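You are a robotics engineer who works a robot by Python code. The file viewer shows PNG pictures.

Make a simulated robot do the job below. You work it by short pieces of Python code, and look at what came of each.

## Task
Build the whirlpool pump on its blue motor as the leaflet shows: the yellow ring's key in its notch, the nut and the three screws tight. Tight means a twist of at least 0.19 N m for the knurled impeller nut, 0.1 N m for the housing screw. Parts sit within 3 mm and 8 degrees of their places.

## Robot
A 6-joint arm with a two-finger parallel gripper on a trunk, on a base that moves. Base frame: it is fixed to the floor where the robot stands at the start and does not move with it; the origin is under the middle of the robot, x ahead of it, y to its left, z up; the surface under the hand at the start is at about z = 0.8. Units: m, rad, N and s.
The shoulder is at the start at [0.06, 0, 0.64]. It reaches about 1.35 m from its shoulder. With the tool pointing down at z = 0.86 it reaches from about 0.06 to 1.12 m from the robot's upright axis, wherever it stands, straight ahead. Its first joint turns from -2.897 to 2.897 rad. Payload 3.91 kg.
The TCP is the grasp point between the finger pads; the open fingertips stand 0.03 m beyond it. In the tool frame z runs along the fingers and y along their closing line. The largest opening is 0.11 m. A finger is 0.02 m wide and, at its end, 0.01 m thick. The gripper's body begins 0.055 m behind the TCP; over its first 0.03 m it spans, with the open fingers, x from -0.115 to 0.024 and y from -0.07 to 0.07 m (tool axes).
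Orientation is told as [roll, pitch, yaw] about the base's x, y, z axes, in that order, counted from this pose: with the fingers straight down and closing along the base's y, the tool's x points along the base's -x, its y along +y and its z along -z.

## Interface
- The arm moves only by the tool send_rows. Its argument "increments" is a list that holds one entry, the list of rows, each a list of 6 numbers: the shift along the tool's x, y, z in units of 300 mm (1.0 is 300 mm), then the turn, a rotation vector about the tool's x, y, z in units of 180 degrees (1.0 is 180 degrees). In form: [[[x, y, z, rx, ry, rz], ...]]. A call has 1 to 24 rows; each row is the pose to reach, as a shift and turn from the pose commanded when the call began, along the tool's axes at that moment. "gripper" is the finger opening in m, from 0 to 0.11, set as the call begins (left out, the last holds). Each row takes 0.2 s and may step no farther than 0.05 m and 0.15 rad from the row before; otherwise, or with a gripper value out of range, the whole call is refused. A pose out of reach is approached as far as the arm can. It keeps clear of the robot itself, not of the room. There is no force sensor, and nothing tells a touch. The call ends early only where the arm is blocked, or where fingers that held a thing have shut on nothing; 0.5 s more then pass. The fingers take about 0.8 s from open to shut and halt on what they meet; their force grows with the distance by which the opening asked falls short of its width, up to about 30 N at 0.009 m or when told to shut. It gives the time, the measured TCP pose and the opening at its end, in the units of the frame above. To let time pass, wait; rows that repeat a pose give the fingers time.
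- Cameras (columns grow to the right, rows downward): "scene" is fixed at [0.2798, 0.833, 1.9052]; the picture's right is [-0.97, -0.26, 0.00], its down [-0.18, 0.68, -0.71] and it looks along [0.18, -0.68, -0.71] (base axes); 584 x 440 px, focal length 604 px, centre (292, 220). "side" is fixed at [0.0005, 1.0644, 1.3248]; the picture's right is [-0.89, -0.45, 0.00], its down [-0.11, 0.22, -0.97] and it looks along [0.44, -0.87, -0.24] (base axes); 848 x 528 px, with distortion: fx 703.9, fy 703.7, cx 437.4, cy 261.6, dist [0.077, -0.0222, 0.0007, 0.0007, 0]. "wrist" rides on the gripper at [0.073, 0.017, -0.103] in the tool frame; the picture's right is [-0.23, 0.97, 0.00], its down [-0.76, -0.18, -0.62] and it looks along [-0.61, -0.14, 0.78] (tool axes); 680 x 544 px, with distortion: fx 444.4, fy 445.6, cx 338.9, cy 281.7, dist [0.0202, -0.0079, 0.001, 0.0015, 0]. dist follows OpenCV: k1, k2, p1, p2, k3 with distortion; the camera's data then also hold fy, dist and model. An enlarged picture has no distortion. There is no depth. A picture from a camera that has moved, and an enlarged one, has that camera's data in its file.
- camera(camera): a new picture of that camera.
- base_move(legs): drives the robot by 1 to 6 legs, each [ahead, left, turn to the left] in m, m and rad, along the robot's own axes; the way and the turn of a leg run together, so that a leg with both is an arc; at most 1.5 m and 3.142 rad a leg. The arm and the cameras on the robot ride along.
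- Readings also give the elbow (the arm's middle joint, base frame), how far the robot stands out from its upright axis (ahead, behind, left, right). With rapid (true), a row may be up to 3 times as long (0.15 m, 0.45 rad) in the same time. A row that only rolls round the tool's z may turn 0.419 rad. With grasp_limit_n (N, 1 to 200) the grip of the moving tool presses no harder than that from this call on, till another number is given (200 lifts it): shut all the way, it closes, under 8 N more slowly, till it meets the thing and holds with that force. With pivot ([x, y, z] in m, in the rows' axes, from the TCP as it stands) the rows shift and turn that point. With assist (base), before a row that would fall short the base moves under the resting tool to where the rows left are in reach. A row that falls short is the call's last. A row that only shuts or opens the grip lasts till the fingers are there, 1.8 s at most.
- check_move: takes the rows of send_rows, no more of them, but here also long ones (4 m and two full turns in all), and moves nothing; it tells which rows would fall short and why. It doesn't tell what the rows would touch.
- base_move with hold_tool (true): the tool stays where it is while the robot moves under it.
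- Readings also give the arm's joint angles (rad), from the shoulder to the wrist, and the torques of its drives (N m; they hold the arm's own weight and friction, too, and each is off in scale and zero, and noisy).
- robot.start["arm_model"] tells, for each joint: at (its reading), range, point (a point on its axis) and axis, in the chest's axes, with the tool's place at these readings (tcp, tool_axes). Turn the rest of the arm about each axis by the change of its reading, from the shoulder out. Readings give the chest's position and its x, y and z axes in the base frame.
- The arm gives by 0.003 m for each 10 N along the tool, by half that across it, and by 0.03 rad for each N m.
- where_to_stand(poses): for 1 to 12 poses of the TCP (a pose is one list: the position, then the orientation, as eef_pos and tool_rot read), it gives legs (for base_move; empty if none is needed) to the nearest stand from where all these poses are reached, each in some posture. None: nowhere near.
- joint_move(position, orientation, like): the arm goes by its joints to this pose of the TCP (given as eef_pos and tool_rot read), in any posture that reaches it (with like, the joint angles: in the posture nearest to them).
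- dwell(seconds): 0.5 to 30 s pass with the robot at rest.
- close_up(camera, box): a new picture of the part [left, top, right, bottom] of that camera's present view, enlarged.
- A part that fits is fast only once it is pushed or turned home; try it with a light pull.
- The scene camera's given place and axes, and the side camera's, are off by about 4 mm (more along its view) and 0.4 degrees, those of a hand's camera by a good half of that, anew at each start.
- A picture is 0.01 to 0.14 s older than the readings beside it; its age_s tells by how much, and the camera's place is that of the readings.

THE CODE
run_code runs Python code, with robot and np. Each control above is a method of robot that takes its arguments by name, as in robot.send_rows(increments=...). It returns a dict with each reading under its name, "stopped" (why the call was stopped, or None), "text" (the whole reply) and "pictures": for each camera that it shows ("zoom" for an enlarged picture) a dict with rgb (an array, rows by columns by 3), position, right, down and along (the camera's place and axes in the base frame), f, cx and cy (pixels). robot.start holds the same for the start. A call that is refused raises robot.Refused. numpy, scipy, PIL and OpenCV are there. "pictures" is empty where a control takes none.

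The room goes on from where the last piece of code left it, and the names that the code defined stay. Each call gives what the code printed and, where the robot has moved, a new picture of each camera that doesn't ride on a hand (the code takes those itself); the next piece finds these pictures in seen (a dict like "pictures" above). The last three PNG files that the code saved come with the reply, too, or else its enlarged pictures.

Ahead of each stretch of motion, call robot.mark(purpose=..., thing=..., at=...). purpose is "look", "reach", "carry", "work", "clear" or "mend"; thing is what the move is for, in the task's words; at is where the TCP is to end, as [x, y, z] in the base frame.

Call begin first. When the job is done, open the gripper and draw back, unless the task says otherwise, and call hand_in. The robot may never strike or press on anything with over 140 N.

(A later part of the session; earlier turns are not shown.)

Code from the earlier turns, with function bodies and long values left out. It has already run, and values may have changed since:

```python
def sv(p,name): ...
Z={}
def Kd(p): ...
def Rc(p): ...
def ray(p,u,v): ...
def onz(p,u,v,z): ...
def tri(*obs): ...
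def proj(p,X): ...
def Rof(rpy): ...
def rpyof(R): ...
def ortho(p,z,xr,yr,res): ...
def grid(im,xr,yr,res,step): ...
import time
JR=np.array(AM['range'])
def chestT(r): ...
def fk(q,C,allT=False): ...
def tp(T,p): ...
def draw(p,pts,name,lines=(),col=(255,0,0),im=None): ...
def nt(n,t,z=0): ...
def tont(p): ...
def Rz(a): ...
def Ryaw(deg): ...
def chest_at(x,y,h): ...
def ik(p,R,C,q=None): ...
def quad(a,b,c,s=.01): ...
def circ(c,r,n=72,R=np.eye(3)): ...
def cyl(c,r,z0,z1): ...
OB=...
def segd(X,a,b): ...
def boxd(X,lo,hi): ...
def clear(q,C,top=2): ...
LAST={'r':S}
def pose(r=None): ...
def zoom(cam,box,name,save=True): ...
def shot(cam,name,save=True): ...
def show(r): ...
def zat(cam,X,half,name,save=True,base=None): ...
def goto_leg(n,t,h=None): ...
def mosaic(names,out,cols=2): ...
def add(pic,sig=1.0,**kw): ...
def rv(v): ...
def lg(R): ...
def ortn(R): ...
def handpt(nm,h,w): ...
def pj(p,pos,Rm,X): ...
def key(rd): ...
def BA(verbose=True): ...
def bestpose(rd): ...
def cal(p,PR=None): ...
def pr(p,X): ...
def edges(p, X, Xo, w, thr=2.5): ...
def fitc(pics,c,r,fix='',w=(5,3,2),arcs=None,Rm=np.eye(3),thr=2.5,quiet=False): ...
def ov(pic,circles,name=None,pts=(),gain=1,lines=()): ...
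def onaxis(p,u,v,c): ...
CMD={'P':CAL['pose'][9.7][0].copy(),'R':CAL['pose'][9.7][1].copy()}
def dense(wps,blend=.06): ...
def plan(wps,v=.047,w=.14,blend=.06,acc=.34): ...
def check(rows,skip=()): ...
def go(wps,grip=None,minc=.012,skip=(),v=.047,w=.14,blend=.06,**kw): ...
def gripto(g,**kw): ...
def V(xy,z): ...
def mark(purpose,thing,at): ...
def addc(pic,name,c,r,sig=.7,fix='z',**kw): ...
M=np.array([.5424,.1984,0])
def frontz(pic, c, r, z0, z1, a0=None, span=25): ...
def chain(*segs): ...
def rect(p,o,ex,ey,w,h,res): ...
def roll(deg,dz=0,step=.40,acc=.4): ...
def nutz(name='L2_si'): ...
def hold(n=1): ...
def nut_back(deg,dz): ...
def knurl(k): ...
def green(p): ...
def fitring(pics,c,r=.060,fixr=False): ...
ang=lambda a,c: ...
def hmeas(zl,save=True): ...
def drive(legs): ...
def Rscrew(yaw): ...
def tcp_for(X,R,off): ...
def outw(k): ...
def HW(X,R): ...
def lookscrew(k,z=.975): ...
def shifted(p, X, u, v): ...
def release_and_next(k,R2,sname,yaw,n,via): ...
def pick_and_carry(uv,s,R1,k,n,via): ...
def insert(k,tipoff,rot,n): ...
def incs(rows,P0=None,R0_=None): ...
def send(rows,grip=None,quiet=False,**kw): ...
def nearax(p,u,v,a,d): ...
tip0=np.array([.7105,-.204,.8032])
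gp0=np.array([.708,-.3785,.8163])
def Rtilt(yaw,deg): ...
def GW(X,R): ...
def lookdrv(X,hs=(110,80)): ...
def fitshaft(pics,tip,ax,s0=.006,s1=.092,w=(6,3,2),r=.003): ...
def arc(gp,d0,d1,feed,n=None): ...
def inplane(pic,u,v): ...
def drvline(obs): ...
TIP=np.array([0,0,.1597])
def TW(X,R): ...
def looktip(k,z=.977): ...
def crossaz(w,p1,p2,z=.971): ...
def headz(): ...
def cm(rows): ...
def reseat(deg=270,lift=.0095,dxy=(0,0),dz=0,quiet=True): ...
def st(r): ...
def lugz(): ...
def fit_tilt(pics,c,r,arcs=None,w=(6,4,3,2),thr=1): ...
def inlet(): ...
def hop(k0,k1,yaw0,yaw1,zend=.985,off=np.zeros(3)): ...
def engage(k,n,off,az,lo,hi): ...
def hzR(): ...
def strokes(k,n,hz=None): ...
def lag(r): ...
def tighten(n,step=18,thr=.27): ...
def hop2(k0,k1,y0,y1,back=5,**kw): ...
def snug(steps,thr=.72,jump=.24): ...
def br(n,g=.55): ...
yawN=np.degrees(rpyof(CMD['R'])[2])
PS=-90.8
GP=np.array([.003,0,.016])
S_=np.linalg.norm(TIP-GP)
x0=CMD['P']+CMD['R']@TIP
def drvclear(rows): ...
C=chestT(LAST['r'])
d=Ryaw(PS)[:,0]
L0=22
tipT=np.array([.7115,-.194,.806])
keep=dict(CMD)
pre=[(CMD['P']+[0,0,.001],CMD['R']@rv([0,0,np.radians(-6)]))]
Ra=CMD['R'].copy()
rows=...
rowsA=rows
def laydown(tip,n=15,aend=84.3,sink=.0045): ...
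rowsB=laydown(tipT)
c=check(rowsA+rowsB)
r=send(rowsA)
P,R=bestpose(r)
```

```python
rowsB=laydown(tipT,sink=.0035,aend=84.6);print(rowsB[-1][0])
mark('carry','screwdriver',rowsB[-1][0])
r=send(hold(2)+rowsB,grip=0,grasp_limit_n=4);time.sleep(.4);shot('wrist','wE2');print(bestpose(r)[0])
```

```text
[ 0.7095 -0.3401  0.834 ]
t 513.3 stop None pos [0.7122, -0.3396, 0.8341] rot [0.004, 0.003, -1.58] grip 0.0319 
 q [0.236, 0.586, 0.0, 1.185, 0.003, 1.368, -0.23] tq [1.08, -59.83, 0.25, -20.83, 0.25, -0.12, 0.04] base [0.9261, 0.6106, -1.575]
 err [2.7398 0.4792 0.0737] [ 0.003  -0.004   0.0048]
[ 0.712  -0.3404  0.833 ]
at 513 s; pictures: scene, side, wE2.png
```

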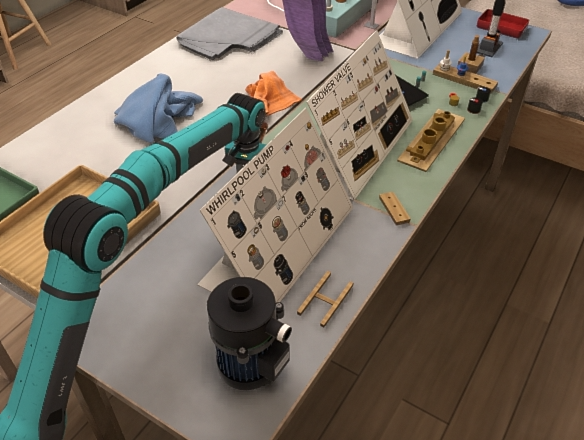

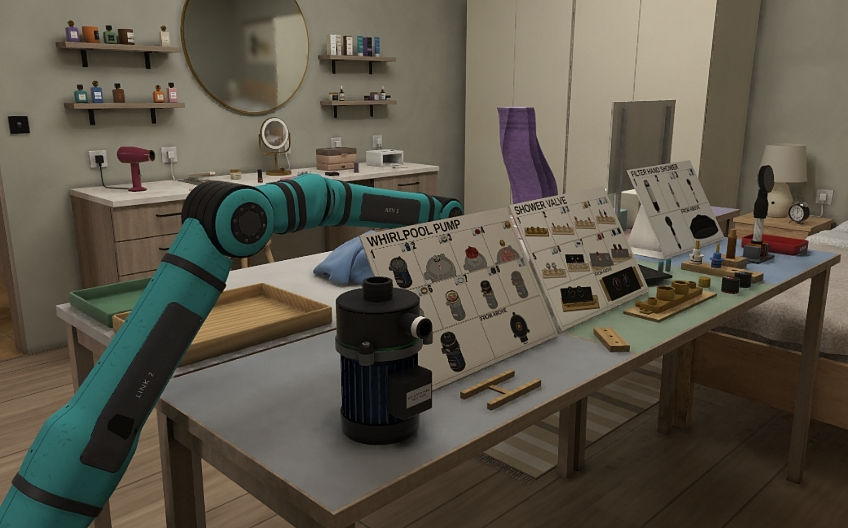

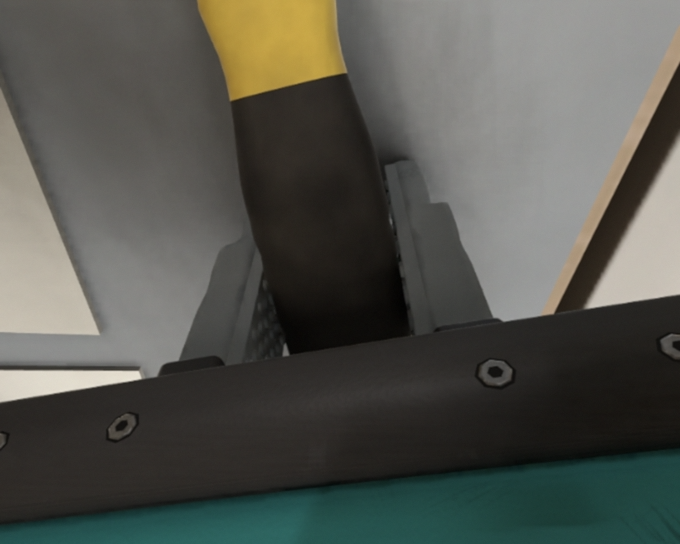

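```python
def toolray(pic,u,v):
    P,R=bestpose(Z[pic]['rd']);o,d=ray(cal(pic),u,v);return R.T@(o-P),R.T@d,P,R
for pic,a,b in(('wZ3',(247,70),(346,43)),('wE2',(231,101),(346,73))):
    o,d1,P,R=toolray(pic,*a);_,d2,_,_=toolray(pic,*b)
    for hw in(.011,.012,.013):
        p1=o+d1*(-hw-o[1])/d1[1];p2=o+d2*(hw-o[1])/d2[1]
        # same x,z assumed, width 2hw
        t=2*hw/(d2[1]/d2[2]-d1[1]/d1[2]);m=o+(d1/d1[2]+d2/d2[2])/2*t
        print(pic,hw,p1,m,P+R@m)
print(inplane('wZ3',297,60),inplane('wE2',288,87))
```

```text
wZ3 0.011 [ 0.0483 -0.011   0.0133] [0.0502 0.0023 0.0036] [ 0.7103 -0.328   0.8299]
wZ3 0.012 [ 0.0475 -0.012   0.0174] [0.0485 0.0011 0.0131] [ 0.709  -0.3297  0.8204]
wZ3 0.013 [ 0.0468 -0.013   0.0216] [ 0.0467 -0.0002  0.0225] [ 0.7077 -0.3315  0.811 ]
wE2 0.011 [ 0.0476 -0.011  -0.008 ] [ 0.049   0.0018 -0.0142] [ 0.7143 -0.2915  0.8473]
wE2 0.012 [ 0.0468 -0.012  -0.0046] [ 0.0471  0.0005 -0.0064] [ 0.7129 -0.2933  0.8395]
wE2 0.013 [ 0.046  -0.013  -0.0013] [ 0.0453 -0.0008  0.0015] [ 0.7116 -0.2951  0.8317]
[0.0461 0.     0.0218] [ 0.0462  0.     -0.0025]
at 513 s; pictures: none, as the robot has not moved
```

```python
Pe=np.array([.7075,-.375,.8328]);mark('carry','screwdriver',Pe)
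rows=plan([((CMD['P']+Pe)/2+[0,0,.004],CMD['R']),(Pe,CMD['R'])],v=.012,blend=.015);c=check(rows);assert c>.02
r=send(rows)
r=send(hold(4),grip=0,grasp_limit_n=1);time.sleep(.4);shot('wrist','wE3');print(bestpose(r)[0])
```

```text
rows 6 limit margin 0.59 q end [ 0.23  0.66  0.    1.07  0.    1.41 -0.22] [(0.039, ('upper', 'table')), (0.071, ('fa1', 'leaflet')), (0.073, ('wr', 'leaflet'))]
t 515.0 stop None pos [0.7097, -0.3743, 0.8318] rot [0.004, 0.003, -1.58] grip 0.0319 
 q [0.23, 0.654, 0.0, 1.072, 0.003, 1.414, -0.223] tq [1.06, -62.6, 0.36, -21.46, 0.22, -0.04, 0.13] base [0.9261, 0.6106, -1.575]
 err [ 2.2  0.7 -1. ] [ 0.003  -0.004   0.0048]
t 515.8 stop None pos [0.7105, -0.3752, 0.8313] rot [-0.004, 0.003, -1.582] grip 0.0319 
 q [0.227, 0.654, 0.0, 1.072, -0.003, 1.41, -0.22] tq [0.68, -63.34, 0.35, -21.01, 0.15, -0.07, 0.1] base [0.9261, 0.6106, -1.575]
 err [ 3.  -0.2 -1.5] [0.0031 0.004  0.0028]
[ 0.7103 -0.3751  0.8308]
at 516 s; pictures: scene, side, wE3.png
```

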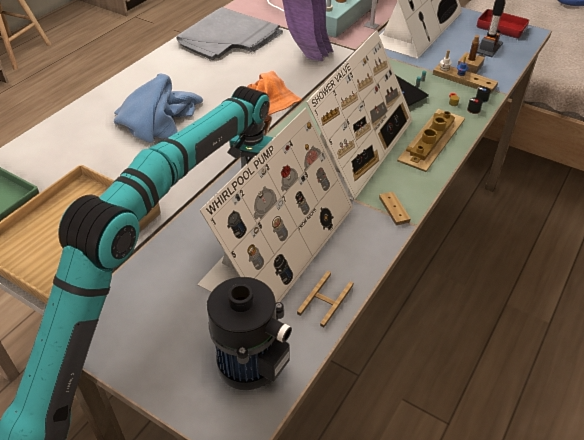

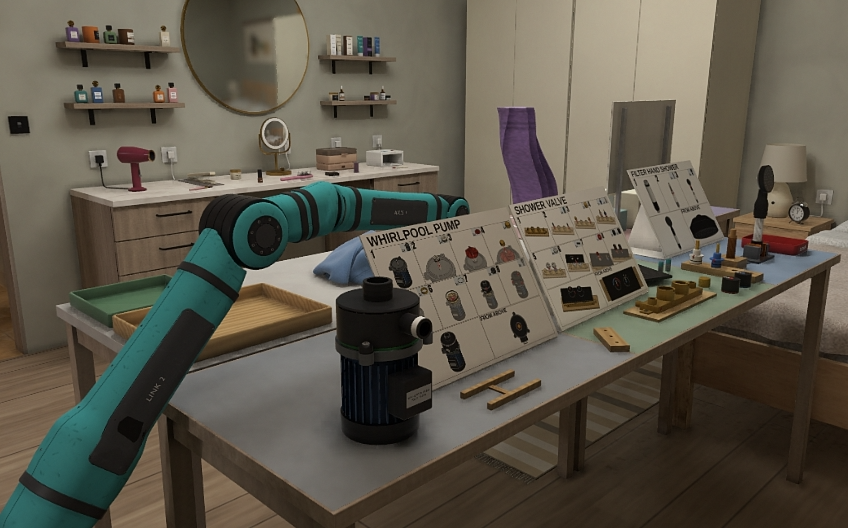

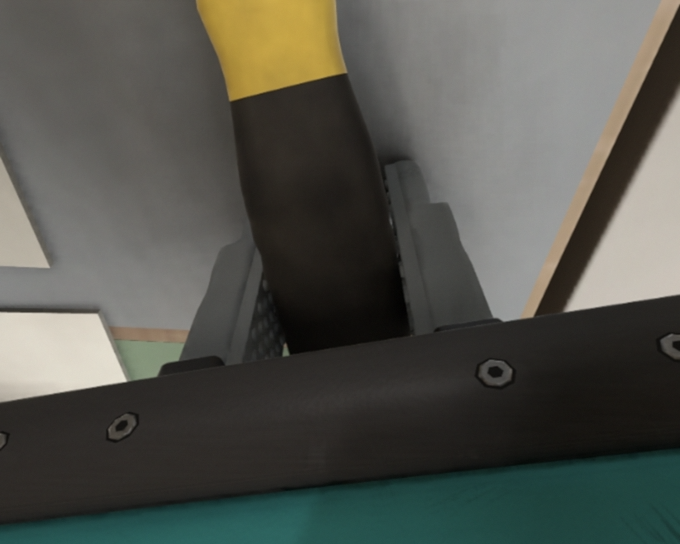

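```python
mark('clear','screwdriver',Pe)
r=send(hold(2),grip=.0352);time.sleep(.4);shot('wrist','wE4')
```

```text
t 516.4 stop None pos [0.7104, -0.3749, 0.8317] rot [-0.002, 0.003, -1.582] grip 0.035 
 q [0.229, 0.654, 0.0, 1.072, -0.002, 1.412, -0.222] tq [0.92, -61.7, 0.32, -21.06, 0.19, -0.01, 0.06] base [0.9261, 0.6106, -1.575]
 err [ 2.9  0.1 -1.1] [0.003  0.002  0.0028]
at 517 s; pictures: scene, side, wE4.png
```

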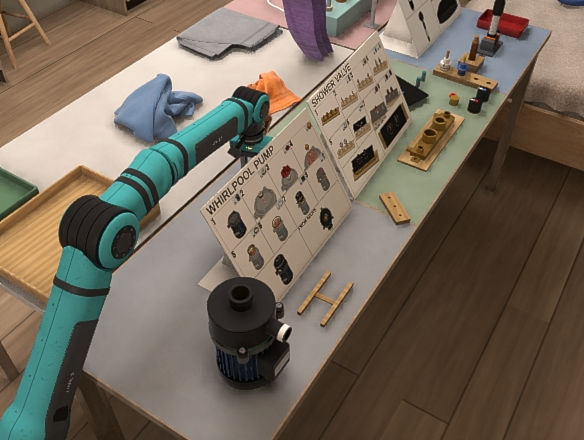

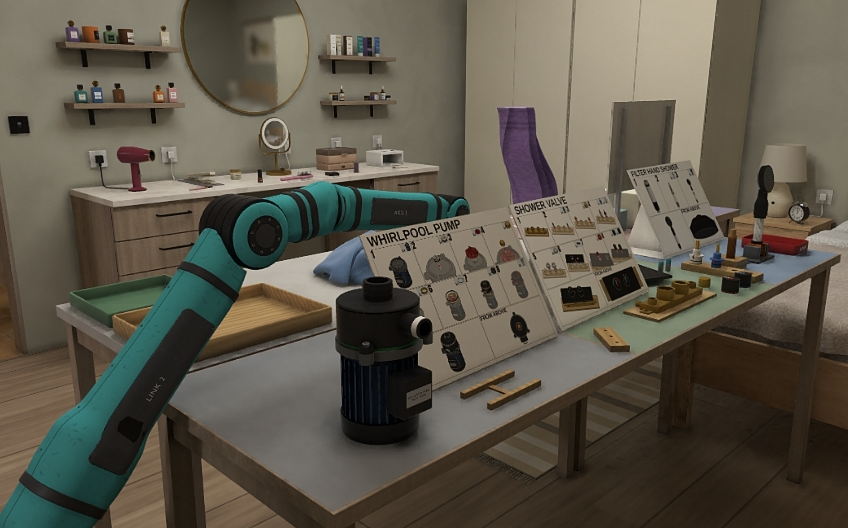

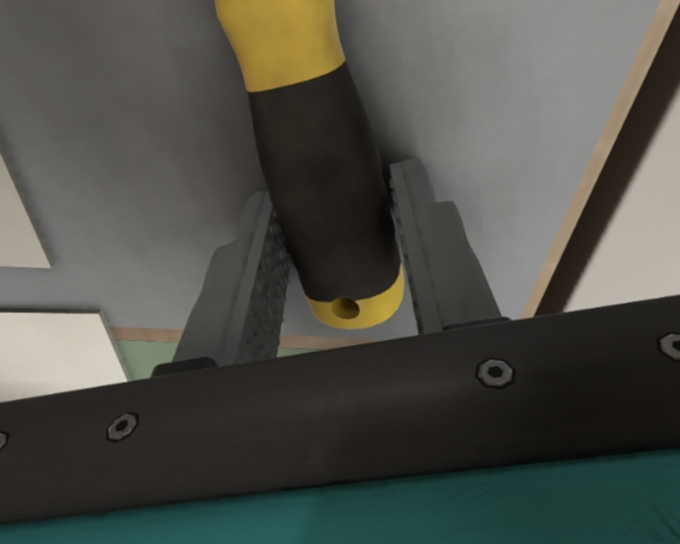

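```python
Pend=np.array([.79,-.09,1.12]);mark('clear','screwdriver',Pend)
rows=[(CMD['P']+[0,0,.002],CMD['R'])]+plan([(CMD['P']+[.002,.01,.075],CMD['R']),(Pend,Ryaw(-90))],blend=.04);c=check(rows);assert c>.02
r=send(rows,grip=.075,grasp_limit_n=200);time.sleep(.4)
p=shot('wrist','wEnd',False);z=zat('wrist',(tip0+gp0)/2,110,'wEnd1',False);w=cal('wEnd1');print(pr(w,tip0),pr(w,gp0))
mosaic([np.asarray(p['rgb']),np.asarray(Z['wEnd1']['rgb'])[:544]],'end_w.png',2)
zat('side',V(M,.93),150,'end_si',False);zat('scene',V(M,.96),55,'end_sc',False)
mosaic([br('end_si',.65)],'end_si.png',1);mosaic([br('end_sc',.65)],'end_sc.png',1);print(lugz())
```

```text
rows 13 limit margin 0.33 q end [ 0.21  0.11  0.    1.36  0.    1.67 -0.21] [(0.039, ('upper', 'table')), (0.071, ('fa1', 'leaflet')), (0.072, ('body', 'leaflet'))]
t 519.8 stop None pos [0.7916, -0.0908, 1.1212] rot [0.0, -0.001, -1.572] grip 0.0748 
 q [0.206, 0.112, 0.0, 1.353, -0.002, 1.674, -0.209] tq [0.61, -32.13, 0.61, -20.3, 0.21, 0.0, 0.11] base [0.9261, 0.6106, -1.575]
 err [ 1.6 -0.8  1.2] [-0.001   0.     -0.0012]
[270.4778  41.003 ] [392.4824 452.6379]
[0.5427 0.1998 1.0093]
at 520 s; pictures: scene, side, end_w.png, end_si.png, end_sc.png
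```

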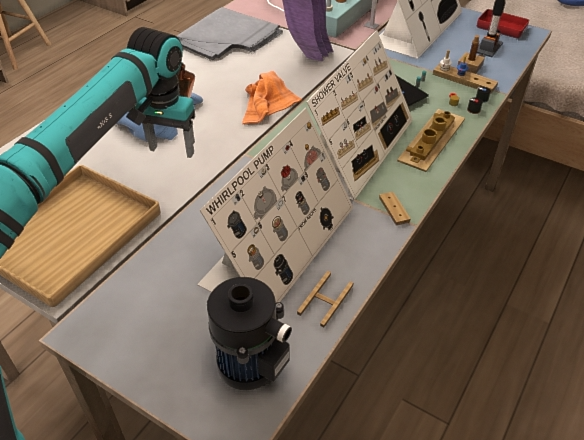

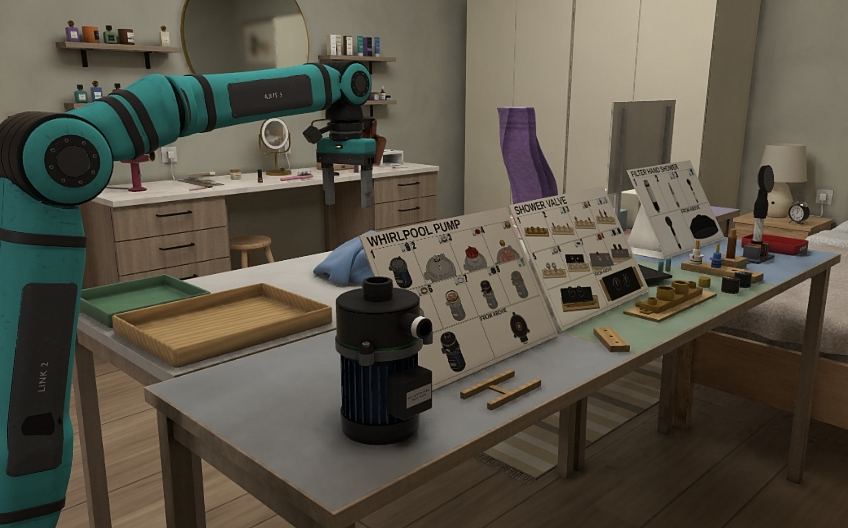

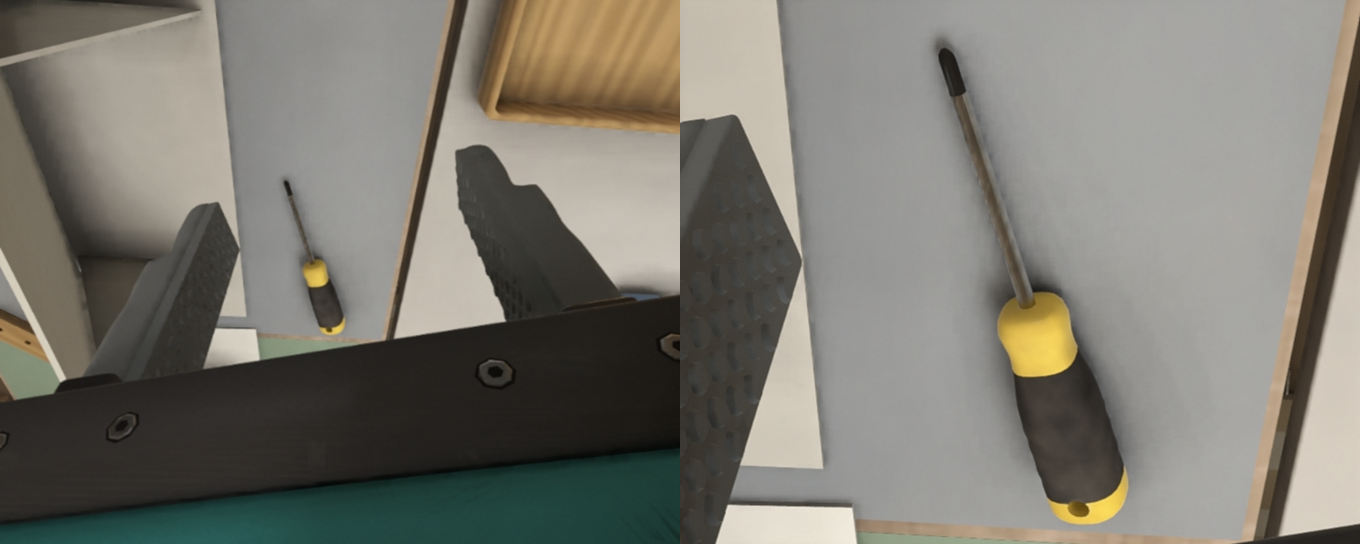

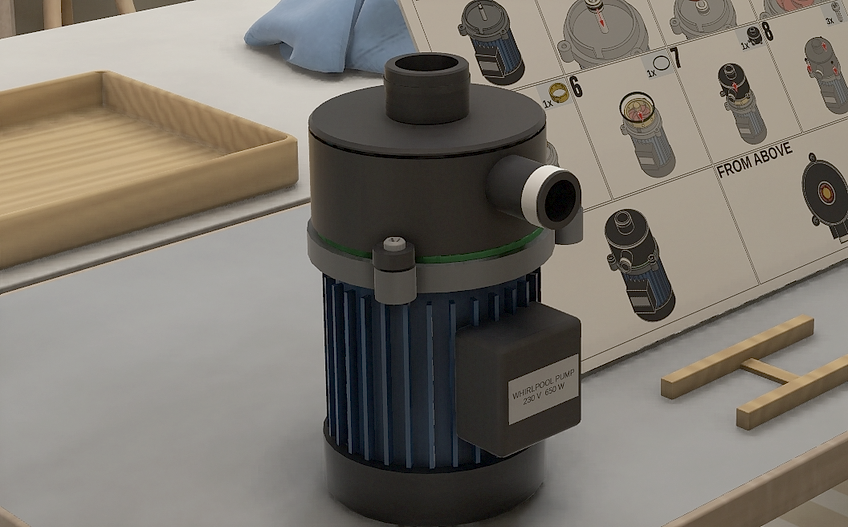

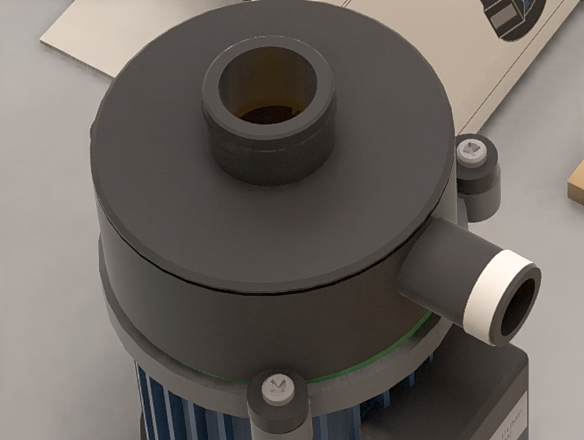

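```python
zat('side',V(M,.955),60,'s3',False);mosaic([br('s2'),br('s3')],'c1.png',2);print([lugz() for i in range(3)])
out=[]
for c in('scene','side'):
    a=np.asarray(robot.start['pictures'][c]['rgb']);b=np.asarray(shot(c,'fin_'+c,False)['rgb']);mosaic([a,b],'c_'+c+'.png',2)
```

```text
[array([0.5432, 0.1988, 1.0079]), array([0.5432, 0.1988, 1.0079]), array([0.5427, 0.1998, 1.0093])]
at 520 s; pictures: c1.png, c_scene.png, c_side.png
```

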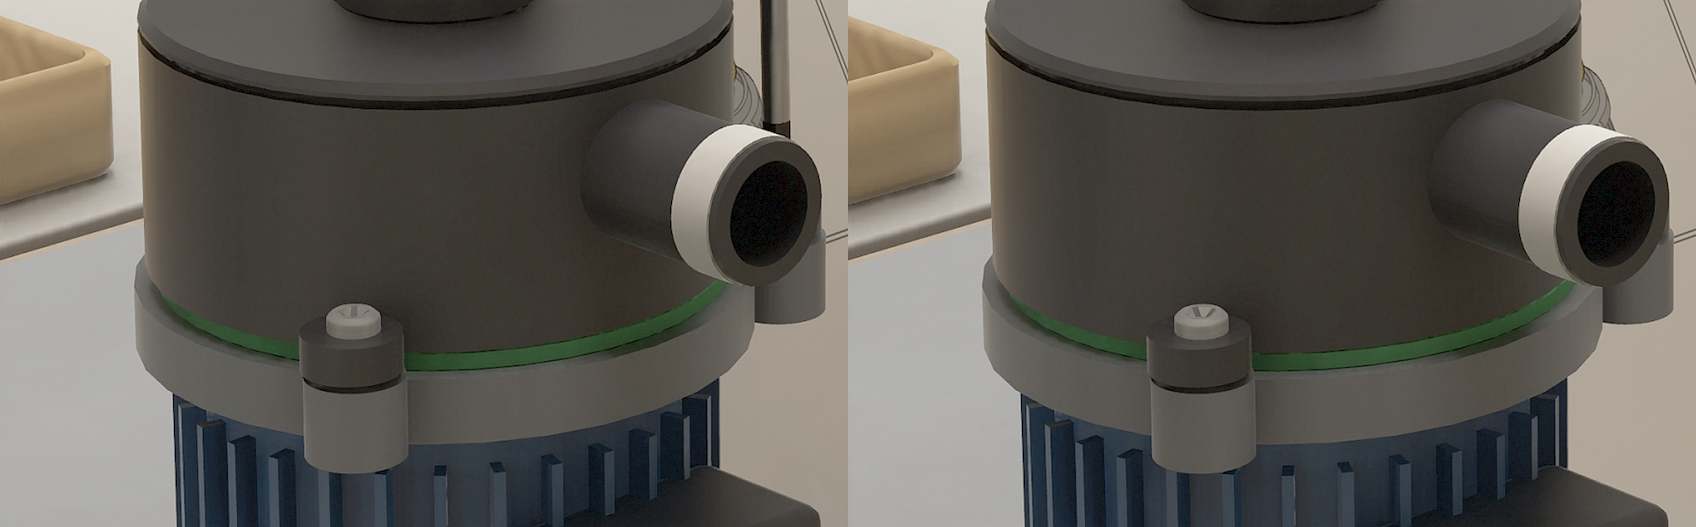

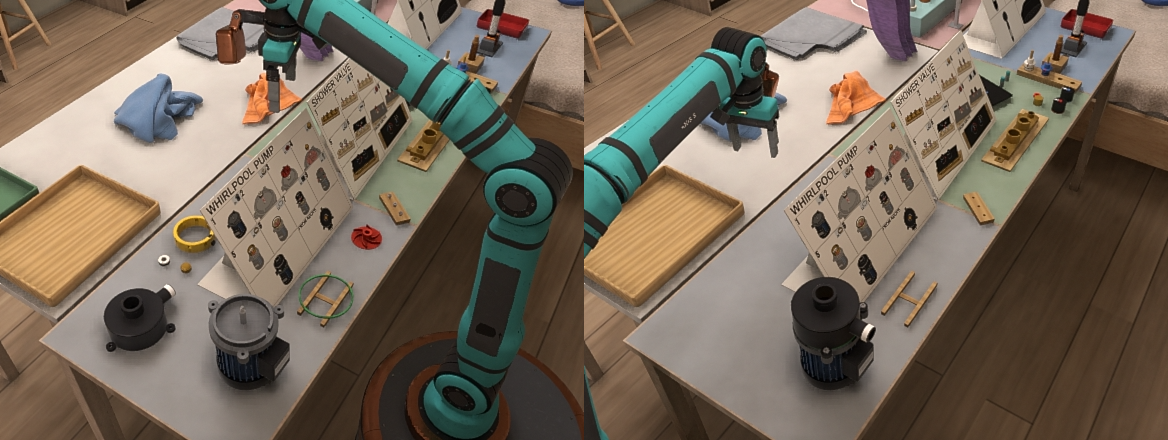

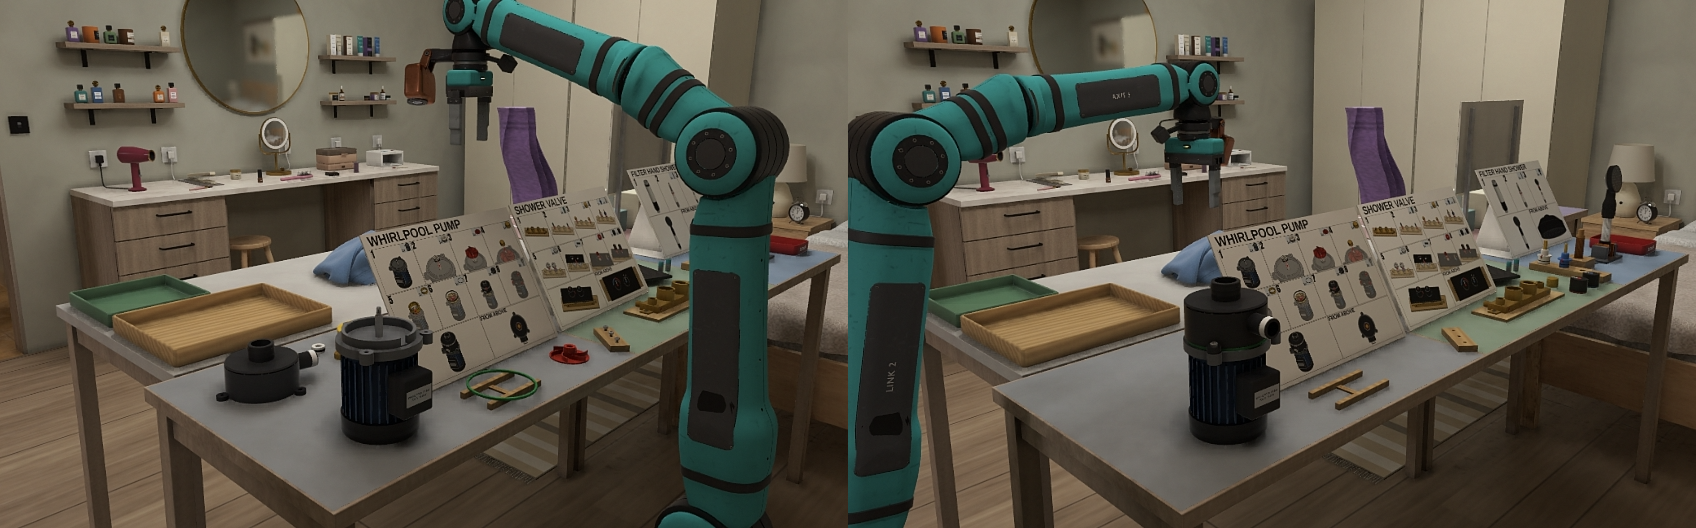

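Request:
hand_in()

```text
Handed in.
```

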